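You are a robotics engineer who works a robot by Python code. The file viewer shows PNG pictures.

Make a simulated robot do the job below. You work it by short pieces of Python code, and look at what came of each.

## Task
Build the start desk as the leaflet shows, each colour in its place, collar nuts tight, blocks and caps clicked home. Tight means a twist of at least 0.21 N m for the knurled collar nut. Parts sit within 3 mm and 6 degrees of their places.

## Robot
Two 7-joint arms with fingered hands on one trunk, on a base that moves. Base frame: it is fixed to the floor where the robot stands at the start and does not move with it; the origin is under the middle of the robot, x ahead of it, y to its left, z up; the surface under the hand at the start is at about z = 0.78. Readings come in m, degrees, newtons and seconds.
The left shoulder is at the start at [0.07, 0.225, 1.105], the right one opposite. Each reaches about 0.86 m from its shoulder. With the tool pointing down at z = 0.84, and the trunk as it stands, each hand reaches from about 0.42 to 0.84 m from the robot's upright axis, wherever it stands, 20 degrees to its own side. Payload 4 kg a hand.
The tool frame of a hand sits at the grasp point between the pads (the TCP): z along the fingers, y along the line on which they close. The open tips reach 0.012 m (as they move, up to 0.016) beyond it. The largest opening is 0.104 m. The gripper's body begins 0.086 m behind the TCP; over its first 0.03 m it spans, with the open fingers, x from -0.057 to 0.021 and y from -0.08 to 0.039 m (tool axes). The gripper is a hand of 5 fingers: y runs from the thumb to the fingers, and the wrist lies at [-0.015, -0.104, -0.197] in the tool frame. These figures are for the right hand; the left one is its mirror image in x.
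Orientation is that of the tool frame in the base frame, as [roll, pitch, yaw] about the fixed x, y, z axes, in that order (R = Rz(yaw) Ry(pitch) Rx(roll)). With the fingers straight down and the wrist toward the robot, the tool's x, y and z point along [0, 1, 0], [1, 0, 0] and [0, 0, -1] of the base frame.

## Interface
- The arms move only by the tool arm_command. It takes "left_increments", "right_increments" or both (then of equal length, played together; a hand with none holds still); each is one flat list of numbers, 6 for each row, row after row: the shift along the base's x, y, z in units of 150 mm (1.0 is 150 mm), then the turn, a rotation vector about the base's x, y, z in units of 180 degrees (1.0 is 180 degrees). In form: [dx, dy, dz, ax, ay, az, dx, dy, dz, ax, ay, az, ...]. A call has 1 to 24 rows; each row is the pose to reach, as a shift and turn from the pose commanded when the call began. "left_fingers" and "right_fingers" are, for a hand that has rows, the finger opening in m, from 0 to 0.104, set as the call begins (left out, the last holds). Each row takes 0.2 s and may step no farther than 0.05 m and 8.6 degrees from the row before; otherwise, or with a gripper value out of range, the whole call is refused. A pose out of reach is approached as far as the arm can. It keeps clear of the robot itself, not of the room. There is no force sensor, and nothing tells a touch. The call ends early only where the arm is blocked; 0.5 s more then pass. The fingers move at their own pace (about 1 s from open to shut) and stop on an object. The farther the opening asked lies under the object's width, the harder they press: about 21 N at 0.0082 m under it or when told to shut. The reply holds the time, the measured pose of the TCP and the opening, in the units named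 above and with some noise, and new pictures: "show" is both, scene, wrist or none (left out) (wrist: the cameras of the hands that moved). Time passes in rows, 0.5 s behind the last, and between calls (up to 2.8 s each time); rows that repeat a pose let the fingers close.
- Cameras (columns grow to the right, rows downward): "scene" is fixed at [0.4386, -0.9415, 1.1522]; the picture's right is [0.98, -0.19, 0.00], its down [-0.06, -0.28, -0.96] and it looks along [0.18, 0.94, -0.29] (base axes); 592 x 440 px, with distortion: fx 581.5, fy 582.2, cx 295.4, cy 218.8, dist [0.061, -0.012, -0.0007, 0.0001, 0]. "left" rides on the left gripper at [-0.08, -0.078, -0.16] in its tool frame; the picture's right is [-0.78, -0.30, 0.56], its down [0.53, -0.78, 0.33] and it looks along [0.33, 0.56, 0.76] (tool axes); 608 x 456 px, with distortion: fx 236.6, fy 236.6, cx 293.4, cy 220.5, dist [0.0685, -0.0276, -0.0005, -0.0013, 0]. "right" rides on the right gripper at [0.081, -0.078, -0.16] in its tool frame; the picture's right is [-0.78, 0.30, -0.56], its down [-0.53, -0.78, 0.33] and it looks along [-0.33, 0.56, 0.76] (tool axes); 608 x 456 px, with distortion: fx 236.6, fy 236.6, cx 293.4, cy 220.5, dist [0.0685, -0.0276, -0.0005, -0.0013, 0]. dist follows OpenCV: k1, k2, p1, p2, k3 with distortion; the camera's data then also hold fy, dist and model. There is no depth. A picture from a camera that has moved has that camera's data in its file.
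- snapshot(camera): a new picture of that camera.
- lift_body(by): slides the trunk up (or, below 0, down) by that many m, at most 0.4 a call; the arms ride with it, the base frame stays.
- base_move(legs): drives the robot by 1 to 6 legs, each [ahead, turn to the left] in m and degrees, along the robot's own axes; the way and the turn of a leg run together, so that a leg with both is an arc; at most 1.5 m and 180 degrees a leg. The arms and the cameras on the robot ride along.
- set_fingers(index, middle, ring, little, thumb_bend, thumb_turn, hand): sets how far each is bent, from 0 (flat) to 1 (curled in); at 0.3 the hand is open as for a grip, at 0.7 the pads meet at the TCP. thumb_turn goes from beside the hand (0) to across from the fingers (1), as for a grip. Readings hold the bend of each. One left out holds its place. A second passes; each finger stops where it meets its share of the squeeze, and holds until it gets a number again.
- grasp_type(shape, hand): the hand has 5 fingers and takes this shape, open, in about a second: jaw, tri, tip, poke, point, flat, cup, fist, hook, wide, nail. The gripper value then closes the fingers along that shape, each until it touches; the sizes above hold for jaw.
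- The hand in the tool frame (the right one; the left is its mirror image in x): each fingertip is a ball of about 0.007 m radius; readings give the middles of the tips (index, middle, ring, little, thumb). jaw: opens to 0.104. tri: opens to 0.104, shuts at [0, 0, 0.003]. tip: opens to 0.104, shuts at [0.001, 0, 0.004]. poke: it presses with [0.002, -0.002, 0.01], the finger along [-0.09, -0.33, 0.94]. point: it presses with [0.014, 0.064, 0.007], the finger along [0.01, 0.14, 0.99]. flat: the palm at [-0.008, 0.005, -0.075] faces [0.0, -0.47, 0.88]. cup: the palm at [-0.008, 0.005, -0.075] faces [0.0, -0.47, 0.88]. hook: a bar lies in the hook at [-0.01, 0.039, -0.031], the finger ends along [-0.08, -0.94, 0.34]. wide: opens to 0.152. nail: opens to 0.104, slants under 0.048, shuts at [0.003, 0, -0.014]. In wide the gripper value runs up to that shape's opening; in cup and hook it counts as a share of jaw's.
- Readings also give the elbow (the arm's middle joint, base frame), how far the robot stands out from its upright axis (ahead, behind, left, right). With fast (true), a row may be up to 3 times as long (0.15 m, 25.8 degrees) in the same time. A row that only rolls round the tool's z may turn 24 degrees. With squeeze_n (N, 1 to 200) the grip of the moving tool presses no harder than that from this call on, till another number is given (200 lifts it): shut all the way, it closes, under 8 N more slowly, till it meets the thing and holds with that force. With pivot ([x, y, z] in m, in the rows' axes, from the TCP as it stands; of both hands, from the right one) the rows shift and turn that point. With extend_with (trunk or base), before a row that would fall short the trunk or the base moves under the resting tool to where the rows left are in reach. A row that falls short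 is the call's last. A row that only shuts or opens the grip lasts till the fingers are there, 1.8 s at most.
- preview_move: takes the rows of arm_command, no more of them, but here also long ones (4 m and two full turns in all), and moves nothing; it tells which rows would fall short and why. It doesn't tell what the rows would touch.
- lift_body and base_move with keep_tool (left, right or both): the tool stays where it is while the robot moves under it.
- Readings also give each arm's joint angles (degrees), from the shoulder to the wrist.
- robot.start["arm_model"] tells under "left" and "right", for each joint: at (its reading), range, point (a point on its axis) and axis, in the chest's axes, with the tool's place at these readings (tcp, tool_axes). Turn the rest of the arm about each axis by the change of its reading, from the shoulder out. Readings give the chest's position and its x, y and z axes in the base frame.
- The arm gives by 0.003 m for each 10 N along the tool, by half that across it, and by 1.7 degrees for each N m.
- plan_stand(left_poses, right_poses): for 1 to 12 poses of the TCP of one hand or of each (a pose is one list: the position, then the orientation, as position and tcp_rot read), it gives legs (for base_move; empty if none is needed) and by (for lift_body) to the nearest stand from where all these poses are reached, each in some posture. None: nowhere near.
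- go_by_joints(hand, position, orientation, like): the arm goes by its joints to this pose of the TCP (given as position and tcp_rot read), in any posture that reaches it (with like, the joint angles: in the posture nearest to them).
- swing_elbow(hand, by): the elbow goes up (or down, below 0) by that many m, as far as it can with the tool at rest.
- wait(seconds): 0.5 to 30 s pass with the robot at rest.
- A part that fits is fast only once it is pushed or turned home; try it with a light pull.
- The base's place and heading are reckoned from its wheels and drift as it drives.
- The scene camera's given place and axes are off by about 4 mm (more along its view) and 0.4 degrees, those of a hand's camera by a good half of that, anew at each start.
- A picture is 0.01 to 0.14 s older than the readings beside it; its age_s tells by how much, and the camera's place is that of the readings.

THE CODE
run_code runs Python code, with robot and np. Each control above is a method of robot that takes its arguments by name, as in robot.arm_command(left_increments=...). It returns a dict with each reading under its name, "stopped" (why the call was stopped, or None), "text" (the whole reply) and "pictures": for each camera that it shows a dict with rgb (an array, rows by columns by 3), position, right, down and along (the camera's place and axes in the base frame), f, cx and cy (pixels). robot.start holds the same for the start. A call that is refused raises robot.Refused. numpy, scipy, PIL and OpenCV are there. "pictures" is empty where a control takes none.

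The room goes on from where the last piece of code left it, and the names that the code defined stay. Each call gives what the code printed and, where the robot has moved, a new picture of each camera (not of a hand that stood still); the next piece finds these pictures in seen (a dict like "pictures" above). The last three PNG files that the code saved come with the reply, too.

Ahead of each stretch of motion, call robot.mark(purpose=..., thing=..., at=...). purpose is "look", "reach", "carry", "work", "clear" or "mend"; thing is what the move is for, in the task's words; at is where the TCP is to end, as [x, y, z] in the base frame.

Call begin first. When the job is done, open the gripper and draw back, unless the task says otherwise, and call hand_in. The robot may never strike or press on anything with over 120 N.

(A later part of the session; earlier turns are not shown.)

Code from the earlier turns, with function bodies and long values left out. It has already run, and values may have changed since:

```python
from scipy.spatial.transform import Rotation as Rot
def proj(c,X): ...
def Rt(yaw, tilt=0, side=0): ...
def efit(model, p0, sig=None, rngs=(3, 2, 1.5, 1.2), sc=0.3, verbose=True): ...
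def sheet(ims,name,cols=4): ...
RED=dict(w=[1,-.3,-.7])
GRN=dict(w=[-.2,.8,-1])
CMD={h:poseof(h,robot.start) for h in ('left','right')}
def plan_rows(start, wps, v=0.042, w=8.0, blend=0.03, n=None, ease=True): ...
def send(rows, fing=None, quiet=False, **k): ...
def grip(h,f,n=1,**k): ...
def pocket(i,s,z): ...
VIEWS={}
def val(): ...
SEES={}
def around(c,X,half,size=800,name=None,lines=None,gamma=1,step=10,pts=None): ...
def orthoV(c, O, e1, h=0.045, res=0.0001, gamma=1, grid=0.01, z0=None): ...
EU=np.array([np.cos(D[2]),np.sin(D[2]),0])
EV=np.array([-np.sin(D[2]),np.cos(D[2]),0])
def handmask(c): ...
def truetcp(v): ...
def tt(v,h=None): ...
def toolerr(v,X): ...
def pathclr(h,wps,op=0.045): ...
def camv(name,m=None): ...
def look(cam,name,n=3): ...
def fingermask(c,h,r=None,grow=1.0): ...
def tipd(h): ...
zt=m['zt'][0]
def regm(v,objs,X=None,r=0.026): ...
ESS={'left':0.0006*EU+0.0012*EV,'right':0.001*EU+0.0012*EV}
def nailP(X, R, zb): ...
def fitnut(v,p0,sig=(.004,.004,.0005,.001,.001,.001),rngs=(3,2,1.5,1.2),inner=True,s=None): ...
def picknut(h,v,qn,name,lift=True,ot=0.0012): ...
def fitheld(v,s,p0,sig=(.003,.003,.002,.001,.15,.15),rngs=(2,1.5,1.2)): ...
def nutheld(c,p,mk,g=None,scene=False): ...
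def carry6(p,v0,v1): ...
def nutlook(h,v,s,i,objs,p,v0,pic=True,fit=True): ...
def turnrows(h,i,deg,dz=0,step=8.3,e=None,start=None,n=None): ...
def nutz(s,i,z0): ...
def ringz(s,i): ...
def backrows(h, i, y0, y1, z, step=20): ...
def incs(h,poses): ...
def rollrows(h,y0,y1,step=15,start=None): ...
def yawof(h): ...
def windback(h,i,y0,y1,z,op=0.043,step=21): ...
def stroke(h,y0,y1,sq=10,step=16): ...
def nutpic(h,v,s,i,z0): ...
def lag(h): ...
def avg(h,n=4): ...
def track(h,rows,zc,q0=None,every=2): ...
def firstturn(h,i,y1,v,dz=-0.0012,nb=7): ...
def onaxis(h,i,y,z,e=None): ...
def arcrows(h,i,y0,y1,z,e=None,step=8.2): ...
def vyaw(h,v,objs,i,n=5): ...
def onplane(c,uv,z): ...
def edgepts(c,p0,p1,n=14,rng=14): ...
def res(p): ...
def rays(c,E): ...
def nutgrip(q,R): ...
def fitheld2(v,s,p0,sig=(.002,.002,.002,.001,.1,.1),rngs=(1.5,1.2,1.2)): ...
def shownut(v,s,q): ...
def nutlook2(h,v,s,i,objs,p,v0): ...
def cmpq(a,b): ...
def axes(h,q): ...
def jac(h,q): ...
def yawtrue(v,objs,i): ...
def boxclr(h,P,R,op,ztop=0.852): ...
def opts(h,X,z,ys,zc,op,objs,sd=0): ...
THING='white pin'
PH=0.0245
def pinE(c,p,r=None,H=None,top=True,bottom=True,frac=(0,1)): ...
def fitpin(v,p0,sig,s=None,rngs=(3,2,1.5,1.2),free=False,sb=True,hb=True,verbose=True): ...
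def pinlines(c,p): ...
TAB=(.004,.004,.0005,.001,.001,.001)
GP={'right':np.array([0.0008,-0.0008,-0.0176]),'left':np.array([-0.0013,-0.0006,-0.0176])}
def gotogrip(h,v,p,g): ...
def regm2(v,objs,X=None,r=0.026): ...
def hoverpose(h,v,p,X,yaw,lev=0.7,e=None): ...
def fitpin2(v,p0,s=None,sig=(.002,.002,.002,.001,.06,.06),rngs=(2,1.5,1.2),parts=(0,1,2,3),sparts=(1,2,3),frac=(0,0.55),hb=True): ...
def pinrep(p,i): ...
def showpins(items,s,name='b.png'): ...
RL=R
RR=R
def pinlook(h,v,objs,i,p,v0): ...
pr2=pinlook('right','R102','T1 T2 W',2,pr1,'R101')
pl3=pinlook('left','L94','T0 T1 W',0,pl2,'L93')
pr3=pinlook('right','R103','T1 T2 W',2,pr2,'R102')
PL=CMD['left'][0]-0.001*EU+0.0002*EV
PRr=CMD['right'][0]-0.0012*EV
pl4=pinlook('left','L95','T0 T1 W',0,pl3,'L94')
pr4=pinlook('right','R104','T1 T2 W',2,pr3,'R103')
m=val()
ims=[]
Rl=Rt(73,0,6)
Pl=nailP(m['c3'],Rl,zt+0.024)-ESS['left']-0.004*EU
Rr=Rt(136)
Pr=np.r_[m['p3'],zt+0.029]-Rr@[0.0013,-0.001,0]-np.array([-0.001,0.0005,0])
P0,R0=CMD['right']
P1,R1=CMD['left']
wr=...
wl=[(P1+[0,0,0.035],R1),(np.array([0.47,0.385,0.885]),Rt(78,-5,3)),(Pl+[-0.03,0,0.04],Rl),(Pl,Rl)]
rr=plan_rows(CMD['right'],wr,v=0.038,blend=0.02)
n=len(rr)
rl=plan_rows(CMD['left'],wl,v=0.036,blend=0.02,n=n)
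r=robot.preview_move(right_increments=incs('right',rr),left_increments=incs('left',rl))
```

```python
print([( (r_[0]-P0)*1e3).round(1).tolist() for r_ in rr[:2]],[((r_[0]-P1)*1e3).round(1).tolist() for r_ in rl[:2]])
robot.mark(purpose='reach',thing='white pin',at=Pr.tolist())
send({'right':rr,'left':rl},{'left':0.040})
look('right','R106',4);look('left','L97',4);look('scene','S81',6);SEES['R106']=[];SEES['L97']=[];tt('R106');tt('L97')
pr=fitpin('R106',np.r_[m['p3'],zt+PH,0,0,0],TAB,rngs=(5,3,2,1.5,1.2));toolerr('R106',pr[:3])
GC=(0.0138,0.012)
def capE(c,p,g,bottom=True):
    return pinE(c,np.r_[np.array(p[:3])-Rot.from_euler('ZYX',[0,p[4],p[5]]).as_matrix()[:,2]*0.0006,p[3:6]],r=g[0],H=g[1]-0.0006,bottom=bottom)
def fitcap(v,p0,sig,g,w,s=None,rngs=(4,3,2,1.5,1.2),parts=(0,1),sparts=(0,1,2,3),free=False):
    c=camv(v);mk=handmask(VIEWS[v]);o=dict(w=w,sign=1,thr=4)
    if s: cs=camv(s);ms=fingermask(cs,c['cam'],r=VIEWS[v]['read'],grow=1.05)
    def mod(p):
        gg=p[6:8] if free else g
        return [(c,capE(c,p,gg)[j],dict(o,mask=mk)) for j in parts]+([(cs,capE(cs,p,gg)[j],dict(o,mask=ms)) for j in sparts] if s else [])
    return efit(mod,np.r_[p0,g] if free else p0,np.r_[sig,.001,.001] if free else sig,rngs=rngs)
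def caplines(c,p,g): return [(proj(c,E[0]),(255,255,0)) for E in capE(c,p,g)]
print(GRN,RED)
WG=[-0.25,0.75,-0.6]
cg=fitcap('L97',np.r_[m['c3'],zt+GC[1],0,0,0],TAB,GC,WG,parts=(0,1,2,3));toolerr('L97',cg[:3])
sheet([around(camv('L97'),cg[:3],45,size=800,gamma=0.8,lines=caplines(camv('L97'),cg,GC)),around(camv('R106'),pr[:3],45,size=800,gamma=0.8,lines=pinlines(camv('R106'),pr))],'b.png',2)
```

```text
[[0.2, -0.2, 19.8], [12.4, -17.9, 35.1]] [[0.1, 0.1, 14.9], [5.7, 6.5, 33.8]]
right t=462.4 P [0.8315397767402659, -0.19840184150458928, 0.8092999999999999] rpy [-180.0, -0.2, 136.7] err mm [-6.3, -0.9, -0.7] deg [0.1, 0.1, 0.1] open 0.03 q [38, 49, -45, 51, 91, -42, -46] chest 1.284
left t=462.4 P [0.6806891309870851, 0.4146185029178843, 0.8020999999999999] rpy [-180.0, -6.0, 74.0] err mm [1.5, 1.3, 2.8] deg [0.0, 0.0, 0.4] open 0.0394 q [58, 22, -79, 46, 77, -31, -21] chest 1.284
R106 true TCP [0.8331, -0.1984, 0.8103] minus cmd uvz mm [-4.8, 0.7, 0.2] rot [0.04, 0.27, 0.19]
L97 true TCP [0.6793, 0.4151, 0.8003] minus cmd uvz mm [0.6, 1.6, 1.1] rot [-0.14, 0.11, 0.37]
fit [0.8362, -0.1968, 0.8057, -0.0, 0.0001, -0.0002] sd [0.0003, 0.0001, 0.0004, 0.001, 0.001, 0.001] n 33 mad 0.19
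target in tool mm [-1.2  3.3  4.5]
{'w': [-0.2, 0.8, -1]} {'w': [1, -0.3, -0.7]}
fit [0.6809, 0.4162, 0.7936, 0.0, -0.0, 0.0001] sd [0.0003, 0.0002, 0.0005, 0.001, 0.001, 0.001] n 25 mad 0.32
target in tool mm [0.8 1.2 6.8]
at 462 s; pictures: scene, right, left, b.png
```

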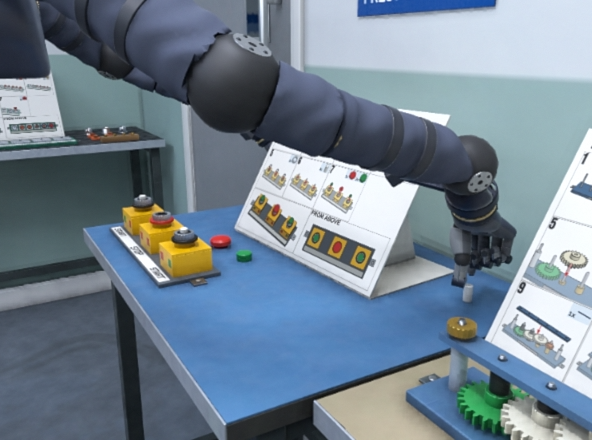

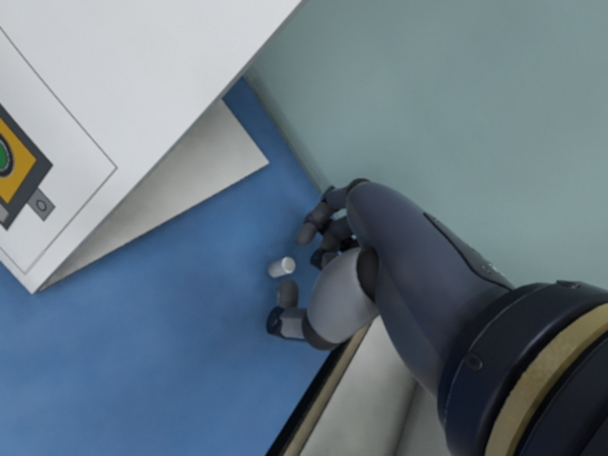

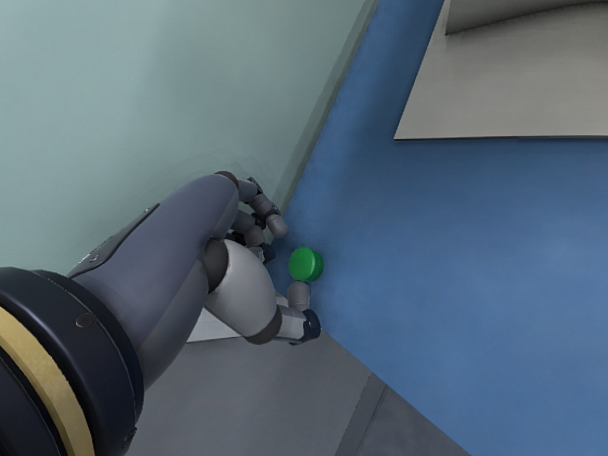

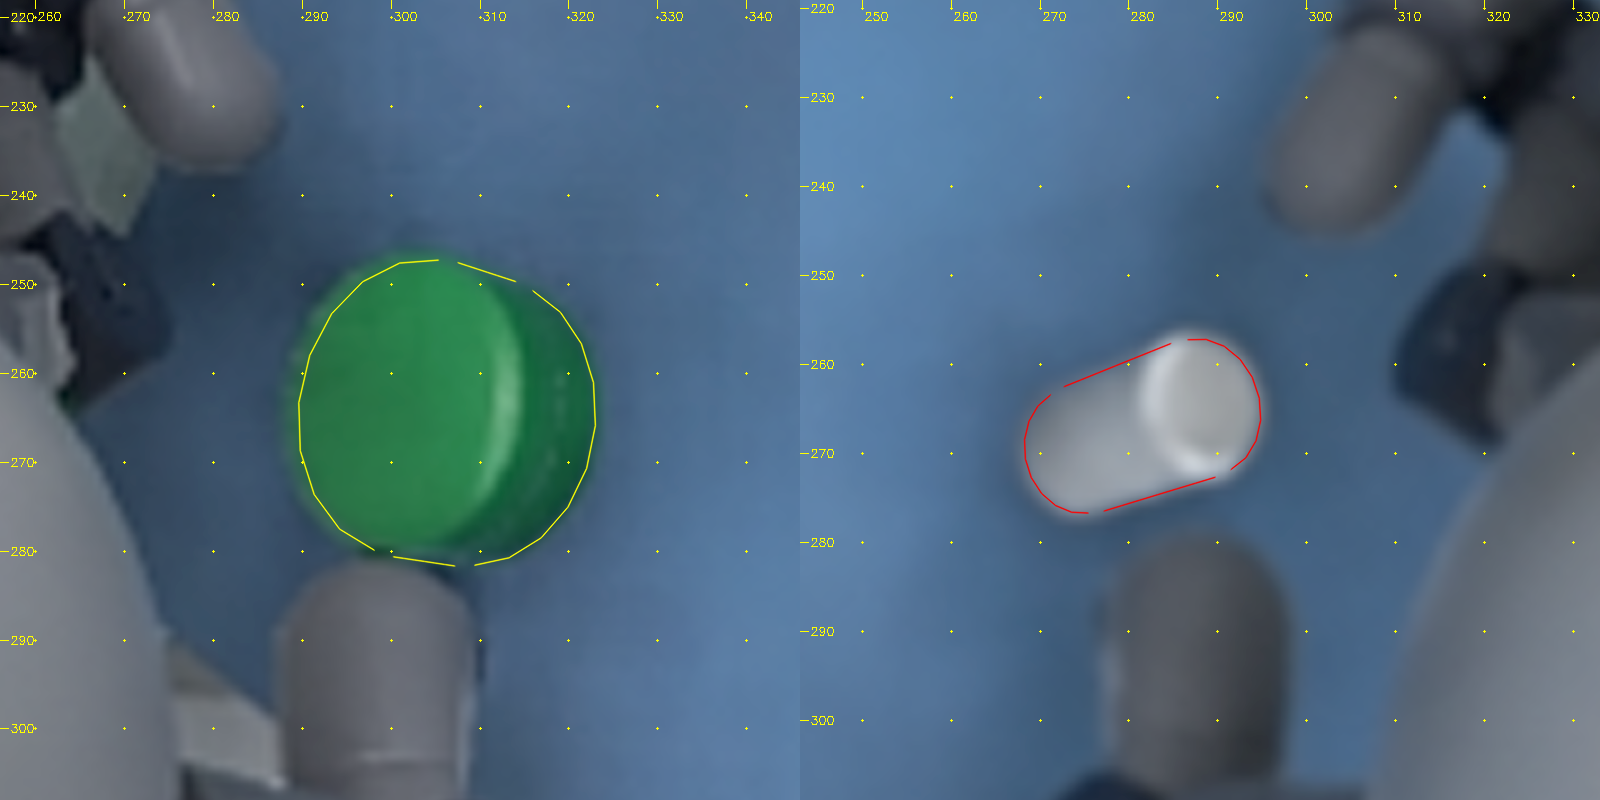

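```python
GCP={'left':np.array([-0.0011,-0.0006,-0.0168]),'right':np.array([0.0013,-0.0012,-0.0150])}
PL=gotogrip('left','L97',cg,GCP['left']);PRr=gotogrip('right','R106',pr,GP['right'])-0.0008*EU
robot.mark(purpose='reach',thing='white pin',at=PRr.tolist())
send({'left':[(PL+[0,0,d],Rl) for d in (0.018,0.010,0.003,0)],'right':[(PRr+[0,0,d],Rr) for d in (0.018,0.010,0.003,0)]})
look('right','R107',4);look('left','L98',4);SEES['R107']=[];SEES['L98']=[];tt('R107');tt('L98')
cg=fitcap('L98',cg,TAB,GC,WG,parts=(0,1,2,3));el,_=toolerr('L98',cg[:3]);tipd('left')
pr=fitpin('R107',pr,TAB,rngs=(4,3,2,1.5,1.2));er,_=toolerr('R107',pr[:3]);tipd('right')
sheet([around(camv('L98'),cg[:3],40,size=800,gamma=0.8,lines=caplines(camv('L98'),cg,GC)),around(camv('R107'),pr[:3],40,size=800,gamma=0.8,lines=pinlines(camv('R107'),pr))],'b.png',2)
```

```text
left t=463.4 P [0.6832344575348772, 0.41919357808285207, 0.7750999999999999] rpy [-180.0, -6.0, 74.0] err mm [1.0, 2.2, -0.8] deg [0.0, 0.0, 0.4] open 0.0394 q [56, 18, -76, 37, 82, -30, -31] chest 1.284
right t=463.4 P [0.8394660674799184, -0.1957800262726361, 0.7885999999999999] rpy [-180.0, -0.2, 136.7] err mm [-2.5, 0.5, -0.1] deg [0.1, 0.1, 0.1] open 0.03 q [39, 44, -44, 43, 92, -42, -52] chest 1.284
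R107 true TCP [0.8384, -0.1955, 0.7902] minus cmd uvz mm [-3.1, 1.8, 1.5] rot [-0.02, 0.34, 0.19]
L98 true TCP [0.6825, 0.419, 0.7744] minus cmd uvz mm [0.9, 1.8, -1.5] rot [-0.17, 0.06, 0.29]
fit [0.682, 0.4153, 0.7931, 0.0, -0.0, 0.0001] sd [0.0003, 0.0002, 0.0005, 0.001, 0.001, 0.001] n 21 mad 0.20
target in tool mm [ -1.8   0.6 -19. ]
tips [-0.0015  0.0266 -0.0132] [-0.0011 -0.028  -0.0152] apart 0.0546
fit [0.8343, -0.1964, 0.8062, 0.0, 0.0002, -0.0003] sd [0.0003, 0.0001, 0.0004, 0.001, 0.001, 0.001] n 27 mad 0.13
target in tool mm [  2.4  -3.6 -15.9]
tips [ 0.0021  0.0227 -0.0131] [ 0.0014 -0.0229 -0.0146] apart 0.0456
at 463 s; pictures: scene, right, left, b.png
```

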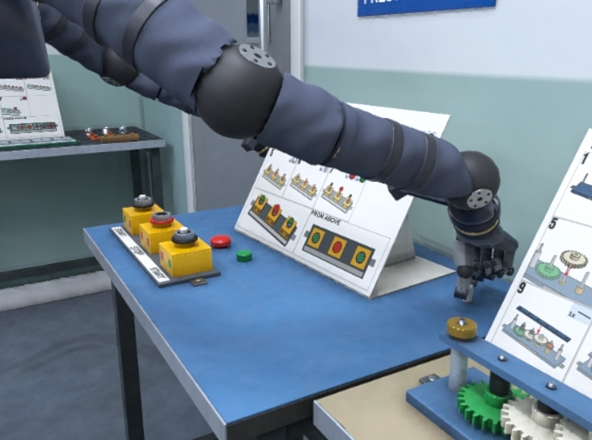

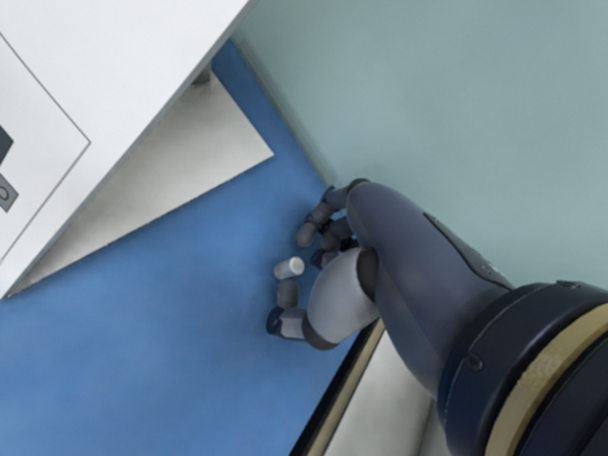

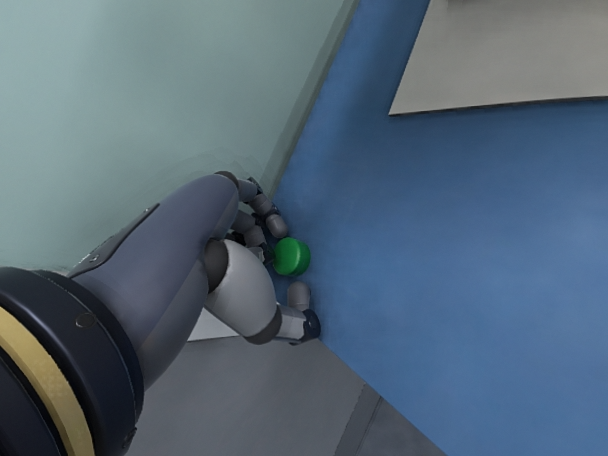

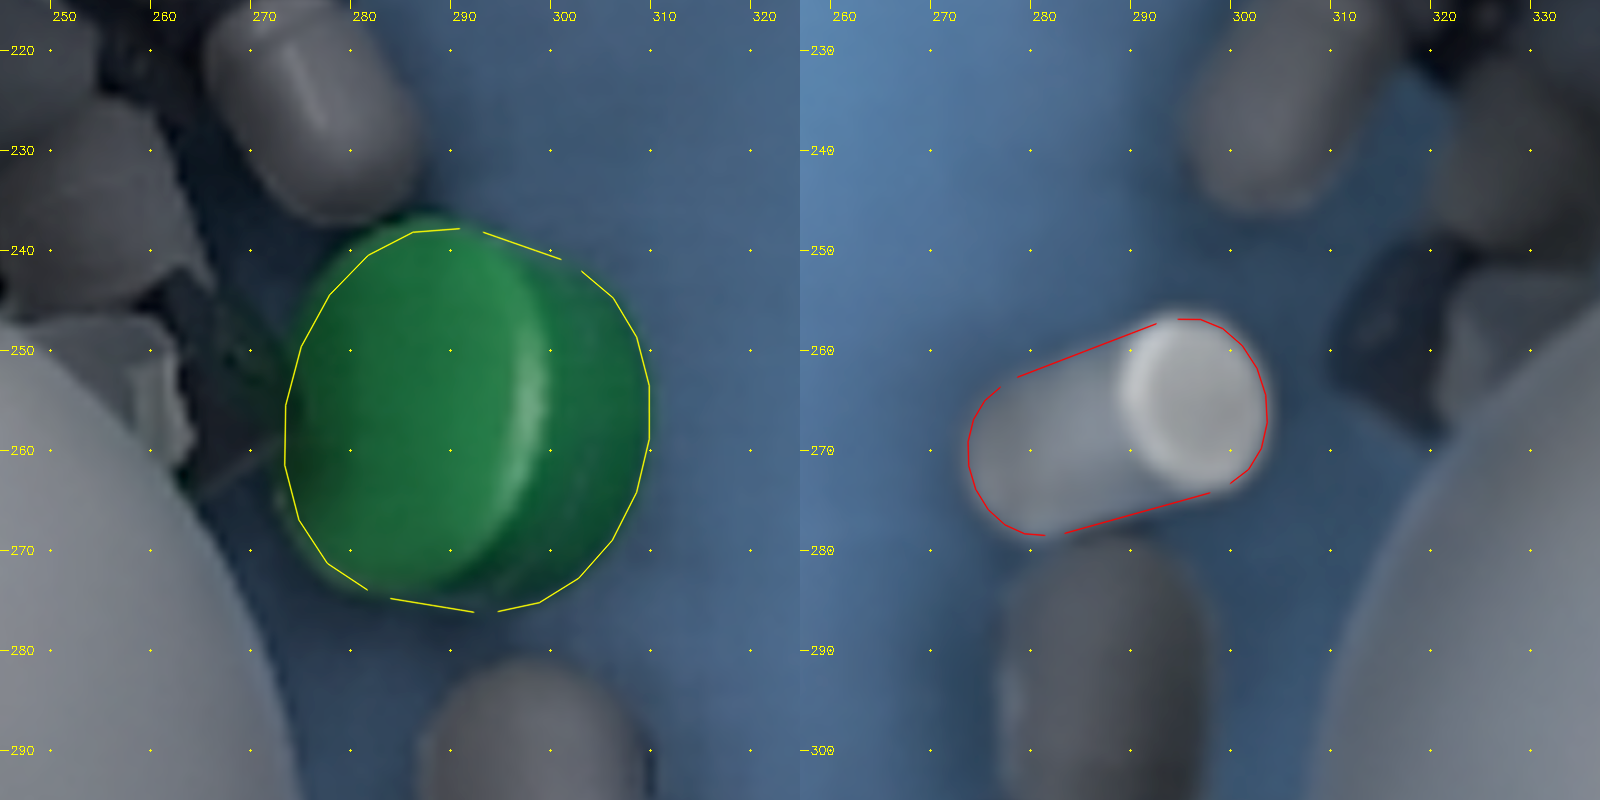

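```python
PL=PL+[0,0,0.0013]+Rl@[0,0.001,0];PRr=PRr+Rr@[0.0006,-0.0022,0.0012]
send({'left':[(PL,Rl)],'right':[(PRr,Rr)]})
send({'left':[(PL,Rl)],'right':[(PRr,Rr)]},{'left':0.0,'right':0.0},squeeze_n=4);dl=tipd('left');dr=tipd('right')
look('right','R108',4);look('left','L99',4);SEES['R108']=[];SEES['L99']=[]
cg=fitcap('L99',cg,(.003,.003,.0007,.001,.05,.05),GC,WG,parts=(0,1,2,3));toolerr('L99',cg[:3])
pr=fitpin2('R108',pr,None,sig=(.003,.003,.0007,.001,.05,.05),rngs=(3,2,1.5,1.2));toolerr('R108',pr[:3])
sheet([around(camv('L99'),cg[:3],40,size=800,gamma=0.8,lines=caplines(camv('L99'),cg,GC)),around(camv('R108'),pr[:3],40,size=800,gamma=0.8,lines=pinlines(camv('R108'),pr))],'b.png',2)
```

```text
left t=464.1 P [0.6834166635491896, 0.41739168991530434, 0.7768999999999999] rpy [-180.0, -6.0, 74.0] err mm [0.3, 0.7, -0.3] deg [0.0, 0.0, 0.4] open 0.0394 q [56, 18, -76, 37, 82, -30, -31] chest 1.284
right t=464.1 P [0.8376513351507635, -0.19726216883444322, 0.7864999999999999] rpy [-180.0, -0.2, 136.7] err mm [-2.3, 0.1, -1.0] deg [0.1, 0.1, 0.1] open 0.03 q [39, 44, -44, 43, 92, -42, -52] chest 1.284
left t=465.8 P [0.684331439807002, 0.4188827245889933, 0.7769999999999999] rpy [179.9, -6.0, 74.0] err mm [1.2, 2.2, -0.2] deg [-0.0, -0.1, 0.4] open 0.0214 q [56, 18, -76, 37, 82, -30, -31] chest 1.283
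right t=465.8 P [0.8375503520192942, -0.19736117594104993, 0.7867999999999999] rpy [-180.0, -0.1, 136.7] err mm [-2.4, 0.0, -0.7] deg [0.1, 0.1, 0.1] open 0.0073 q [39, 44, -44, 43, 92, -42, -52] chest 1.283
tips [-0.0033  0.0171 -0.0128] [-0.0031 -0.021  -0.0145] apart 0.0381
tips [ 0.0047  0.01   -0.0131] [ 0.0028 -0.0135 -0.0153] apart 0.0235
fit [0.6798, 0.416, 0.793, 0.0, 0.0438, 0.0057] sd [0.0005, 0.0003, 0.0007, 0.001, 0.0431, 0.0288] n 13 mad 0.17
target in tool mm [ -2.1  -1.3 -16. ]
fit [0.8361, -0.1957, 0.8066, -0.0, 0.0872, -0.0155] sd [0.0006, 0.0001, 0.0007, 0.001, 0.0159, 0.0085] n 25 mad 0.12
target in tool mm [  1.2  -1.2 -18.1]
at 466 s; pictures: scene, right, left, b.png
```

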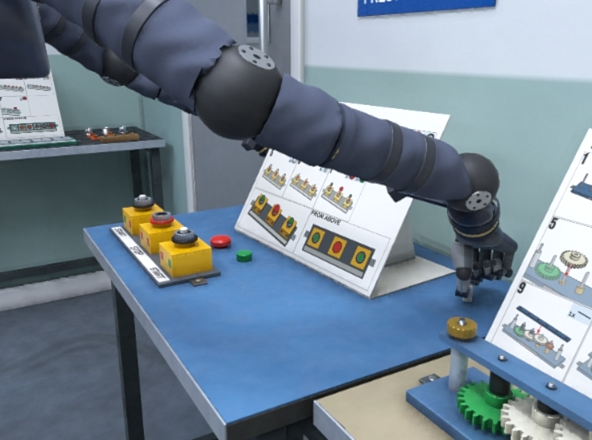

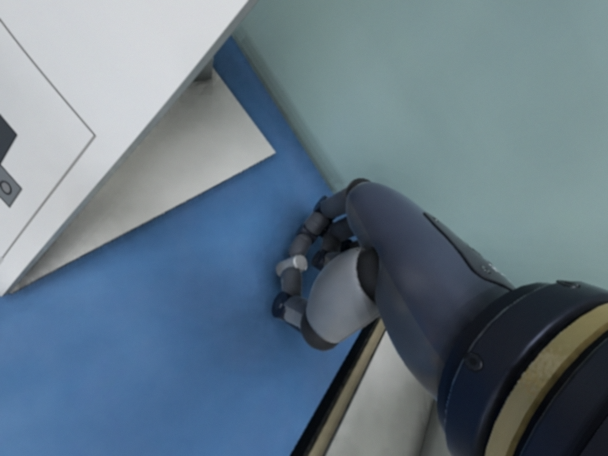

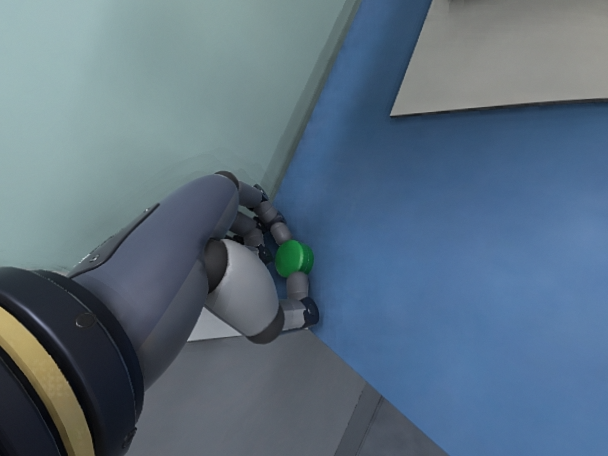

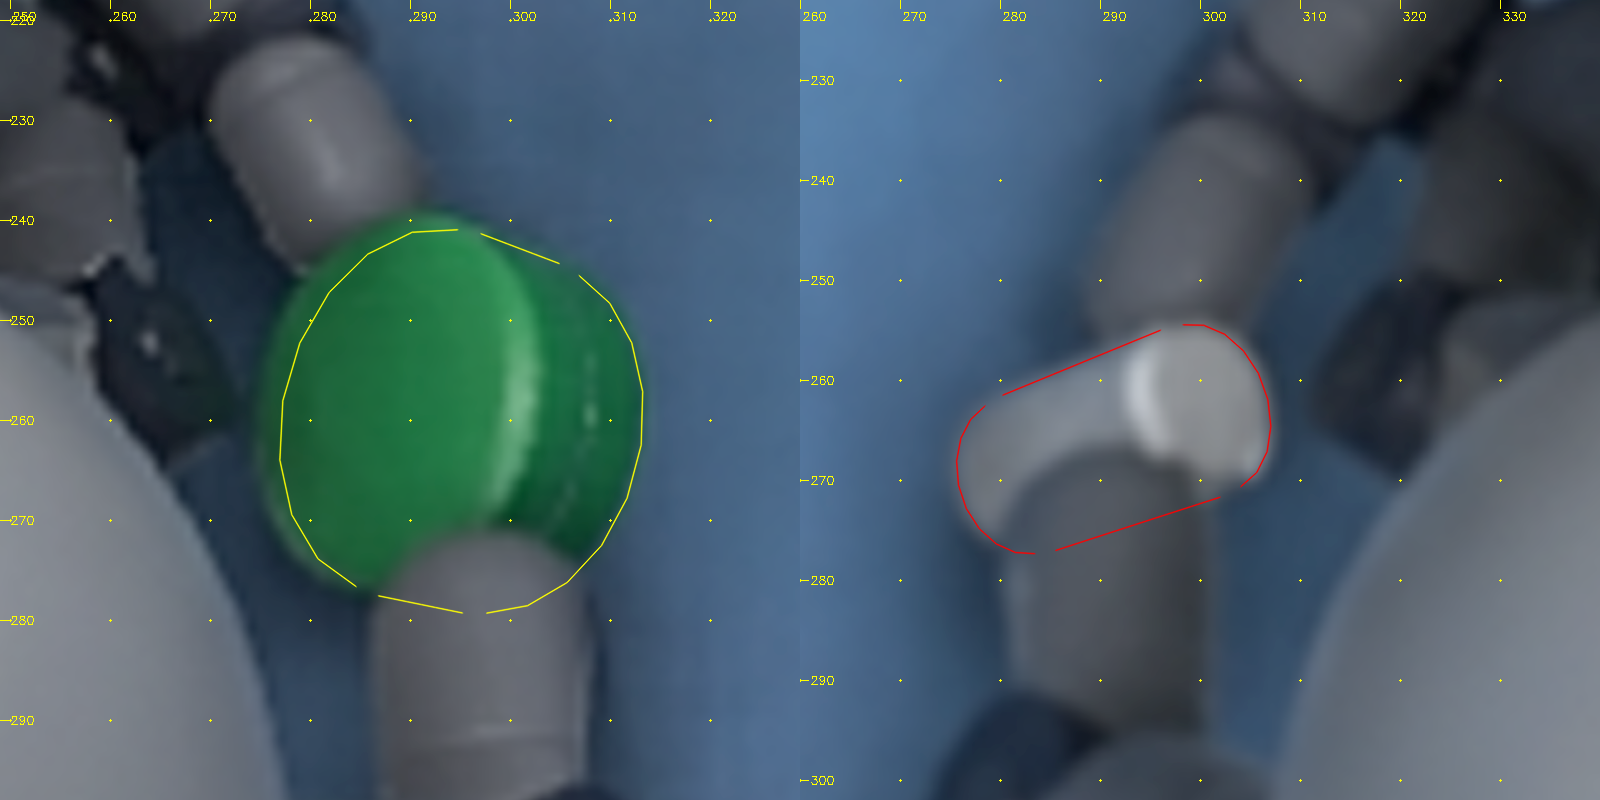

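```python
prc=pr.copy();prc[4:]*=0.55
c=camv('R108');ray=prc[:3]-c['position'];prc[:3]+=ray/np.linalg.norm(ray)*0.0015
HR=hoverpose('right','R108',prc,pocket(1,0,0.883),168,lev=0.9,e=np.array([-0.0015,0.0005,0]))
wr=[(PRr+[-0.005,-0.005,0.035],Rr),(np.array([0.73,-0.27,0.87]),Rt(140,-3)),(np.array([0.56,-0.16,0.895]),Rt(150,-10)),(HR[0]+[0.02,-0.035,0.022],HR[1]),HR]
pathclr('right',wr,0.02);rr=plan_rows(CMD['right'],wr,v=0.04,blend=0.02);print(len(rr),[boxclr('right',P,R,0.02,0.859)[1:] for P,R in rr[-8:]])
r=robot.preview_move(right_increments=incs('right',rr));print(r['text'][:100])
if 'fall short' not in r['text']:
    robot.mark(purpose='carry',thing='white pin',at=HR[0].tolist())
    send({'right':rr});tipd('right')
    pr1=pinlook('right','R109','T0 T1 W',1,prc,'R108');look('scene','S82',6)
    showpins([('R109',pr1)],'S82')
```

```text
min clearance {'leaf': (0.057, 4), 'belt': (0.046, 16), 'wall': (0.062, 4)}
19 [[0.191, 0.097], [0.156, 0.074], [0.122, 0.051], [0.093, 0.039], [0.062, 0.037], [0.041, 0.044], [0.023, 0.057], [0.014, 0.067]]
every row is in reach
right fingertips at the last pose, as now bent (base frame): [[0.382, 0.136, 0
right t=470.1 P [0.3856788714802025, 0.12151893487712148, 0.8658999999999999] rpy [178.0, 1.5, 168.3] err mm [0.1, -1.1, -0.3] deg [0.0, -0.2, -0.2] open 0.0075 q [15, 31, -65, 128, 14, -67, 18] chest 1.284
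tips [ 0.0047  0.01   -0.0131] [ 0.0028 -0.0135 -0.0153] apart 0.0235
R109 jit [-0.4, 0.1, 0.6, -1.3, -0.6, -0.4] {'T0': 0.2, 'T1': 0.11, 'W': 0.09}
R109 true TCP [0.3856, 0.1231, 0.8661] minus cmd uvz mm [0.1, 0.5, -0.1] rot [0.01, -0.15, -0.17]
   pin foot u 1.3 v -0.5 z 0.8584; lean u 0.1 v 0.1 deg
at 470 s; pictures: scene, right, b.png
```

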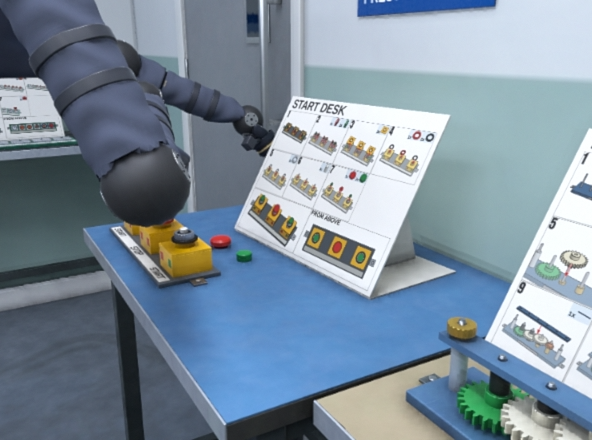

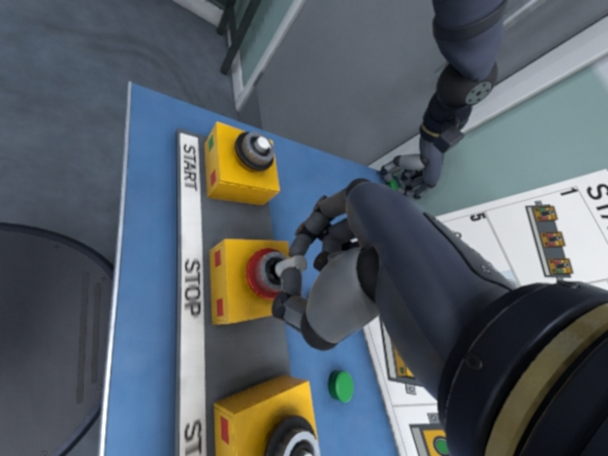

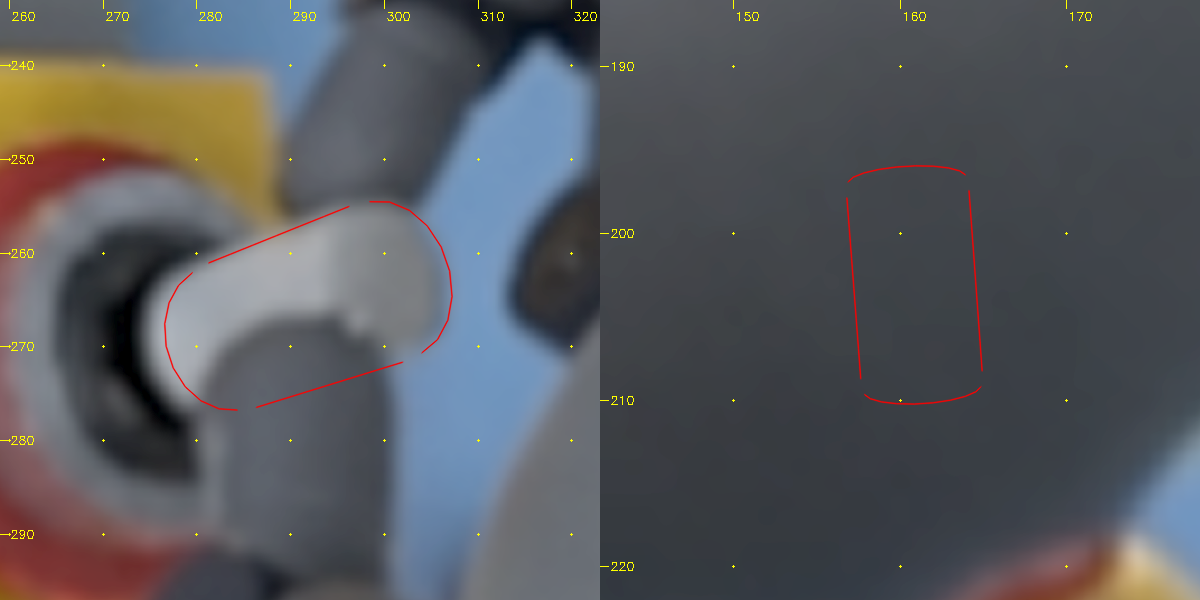

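```python
def intool(v,p):
    Pt,R=truetcp(v);n=Rot.from_euler('ZYX',[0,p[4],p[5]]).as_matrix()[:,2];return R.T@(p[:3]-Pt),R.T@(p[:3]-n*PH-Pt)
ref=carry6(pr2,'R102','R102')
fa=fitpin2('R102',ref,None,sig=(.003,.003,.0001,.001,.08,.08));print(np.round(intool('R102',ref),4).tolist(),np.round(intool('R102',fa),4).tolist())
p0=carry6(pr2,'R102','R109');fb=fitpin2('R109',p0,None,sig=(.003,.003,.0001,.001,.08,.08));print(np.round(intool('R109',fb),4).tolist())
ta,ba=intool('R102',ref);t1,b1=intool('R102',fa);t2,b2=intool('R109',fb);Pt,Rtr=truetcp('R109')
T=Pt+Rtr@(ta+t2-t1);B=Pt+Rtr@(ba+b2-b1);n=(T-B)/np.linalg.norm(T-B);pr1=np.r_[T,0,np.arctan2(n[0],n[2]),-np.arcsin(n[1])];pinrep(pr1,1)
sheet([around(camv('R102'),ref[:3]-[0,0,0.012],28,size=800,gamma=0.7,lines=pinlines(camv('R102'),ref)),around(camv('R109'),pr1[:3]-[0,0,0.012],28,size=800,gamma=0.7,lines=pinlines(camv('R109'),pr1))],'b.png',2)
```

```text
fit [0.4233, 0.0027, 0.8781, -0.0, 0.0648, 0.008] sd [0.0002, 0.0001, 0.0001, 0.001, 0.0144, 0.0099] n 25 mad 0.11
[[0.001, -0.0008, -0.0169], [0.0017, -0.0021, 0.0076]] [[0.0007, -0.0008, -0.0169], [0.0024, -0.0031, 0.0075]]
fit [0.3846, 0.1223, 0.8829, -0.0, 0.0934, -0.0508] sd [0.0002, 0.0002, 0.0001, 0.001, 0.0127, 0.0115] n 25 mad 0.10
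[[0.0004, -0.0005, -0.0168], [0.003, -0.003, 0.0074]]
   pin foot u 0.1 v -0.3 z 0.8584; lean u 2.8 v 0.1 deg
at 470 s; pictures: b.png
```

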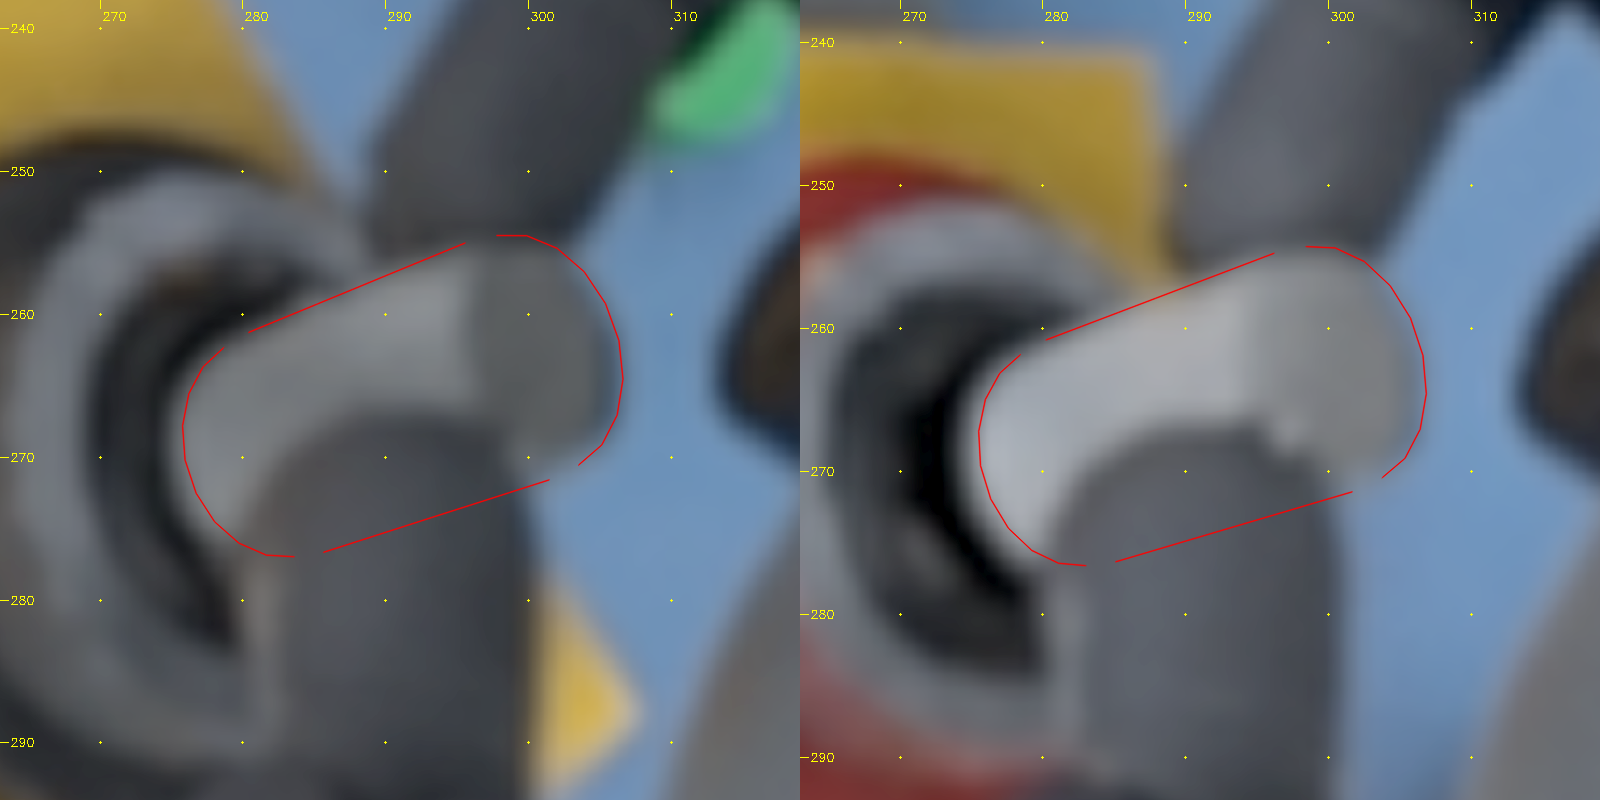

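```python
P,RR=CMD['right'];PRr=P-0.0003*EU+0.0002*EV
send({'right':[(PRr-[0,0,d],RR) for d in (0.003,0.0065,0.0092)]});tipd('right')
pr2b=pinlook('right','R110','T0 T1 W',1,pr1,'R109')
sheet([around(camv('R103'),pr3[:3]-[0,0,0.012],28,size=800,gamma=0.7,lines=pinlines(camv('R103'),pr3)),around(camv('R110'),pr2b[:3]-[0,0,0.012],28,size=800,gamma=0.7,lines=pinlines(camv('R110'),pr2b))],'b.png',2)
```

```text
right t=471.0 P [0.3836898372361859, 0.12263864143516656, 0.8569999999999999] rpy [177.8, 1.4, 168.5] err mm [-1.6, -0.1, 0.0] deg [0.3, -0.1, -0.0] open 0.0078 q [14, 31, -66, 126, 13, -65, 18] chest 1.284
tips [ 0.0047  0.01   -0.0131] [ 0.002  -0.0141 -0.0165] apart 0.0241
R110 jit [0.6, -0.4, -0.1, 1.0, 1.3, -0.6] {'T0': 0.17, 'T1': 0.09, 'W': 0.09}
R110 true TCP [0.3843, 0.1235, 0.8575] minus cmd uvz mm [-0.7, 1.1, 0.5] rot [0.33, -0.38, -0.14]
   pin foot u -1.0 v 0.5 z 0.8498; lean u 2.5 v -0.1 deg
at 471 s; pictures: scene, right, b.png
```

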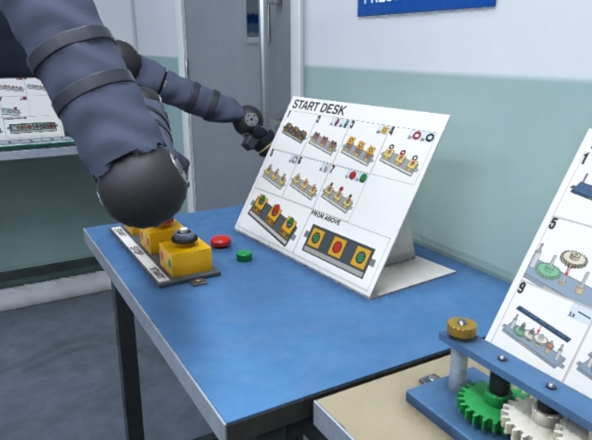

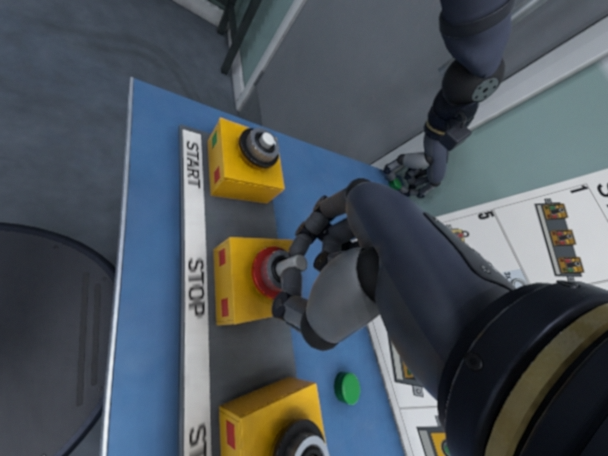

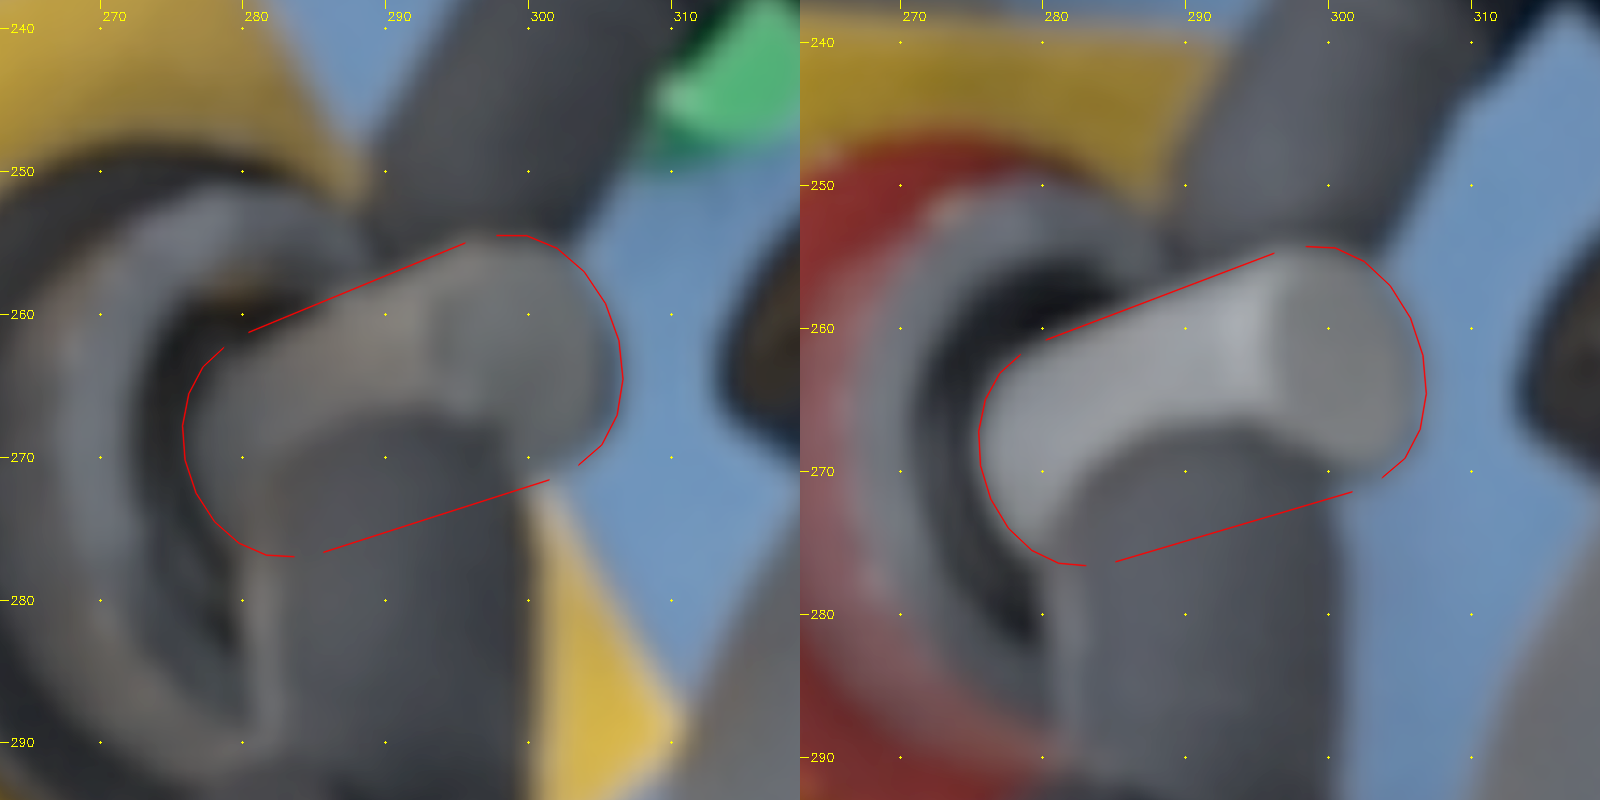

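```python
PRr=CMD['right'][0]+0.0006*EU-0.0003*EV
send({'right':[(PRr-[0,0,d],RR) for d in (0.003,0.0063,0.0086)]});tipd('right')
pr3b=pinlook('right','R111','T0 T1 W',1,pr2b,'R110')
f=fitpin2('R111',pr3b,None,sig=(.002,.002,.002,.001,.01,.01),parts=(0,2,3));print('shift of the top in the pinch mm',((f-pr3b)[:3]*1e3).round(1))
if np.abs((f-pr3b)[:3]).max()<0.0022:
    robot.mark(purpose='clear',thing='white pin',at=(CMD['right'][0]+[0,0,0.04]).tolist())
    grip('right',0.030)
    look('right','R112',4);regm('R112','T0 T1 W',pocket(1,0,0.852),0.024)
    k=np.r_[pocket(1,0,0.8585),0,0,0]
    sheet([around(camv('R111'),pr3b[:3]-[0,0,0.012],28,size=800,gamma=0.7,lines=pinlines(camv('R111'),pr3b)),around(camv('R112'),k[:3],28,size=800,gamma=0.7,lines=pinlines(camv('R112'),k))],'b.png',2)
```

```text
right t=471.8 P [0.38389476753641855, 0.12313664100549422, 0.8474999999999999] rpy [177.8, 1.4, 168.5] err mm [-2.0, 0.5, -0.9] deg [0.3, -0.1, -0.0] open 0.0072 q [14, 31, -66, 125, 13, -64, 18] chest 1.284
tips [ 0.0047  0.01   -0.0131] [ 0.0027 -0.0137 -0.0148] apart 0.0237
R111 jit [-0.3, -0.8, 0.4, 0.9, -0.1, 0.2] {'T0': 0.14, 'T1': 0.09, 'W': 0.08}
R111 true TCP [0.3843, 0.1234, 0.8485] minus cmd uvz mm [-1.3, 1.3, 0.2] rot [0.18, -0.1, -0.12]
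   pin foot u -1.0 v 0.4 z 0.8408; lean u 2.8 v -0.1 deg
fit [0.3834, 0.1224, 0.8637, -0.0, 0.0443, -0.0187] sd [0.0011, 0.0007, 0.0014, 0.001, 0.0097, 0.0092] n 14 mad 0.25
shift of the top in the pinch mm [ 0.3 -0.2 -1.6]
right t=473.2 P [0.38379180838008653, 0.12283764366081136, 0.8475999999999999] rpy [177.8, 1.4, 168.5] err mm [-2.1, 0.2, -0.8] deg [0.3, -0.1, -0.0] open 0.0297 q [14, 31, -66, 125, 13, -64, 18] chest 1.284
R112 jit [-0.3, -0.7, 0.4, 0.8, -0.2, 0.3] {'T0': 0.18, 'T1': 0.08, 'W': 0.1}
at 473 s; pictures: scene, right, b.png
```

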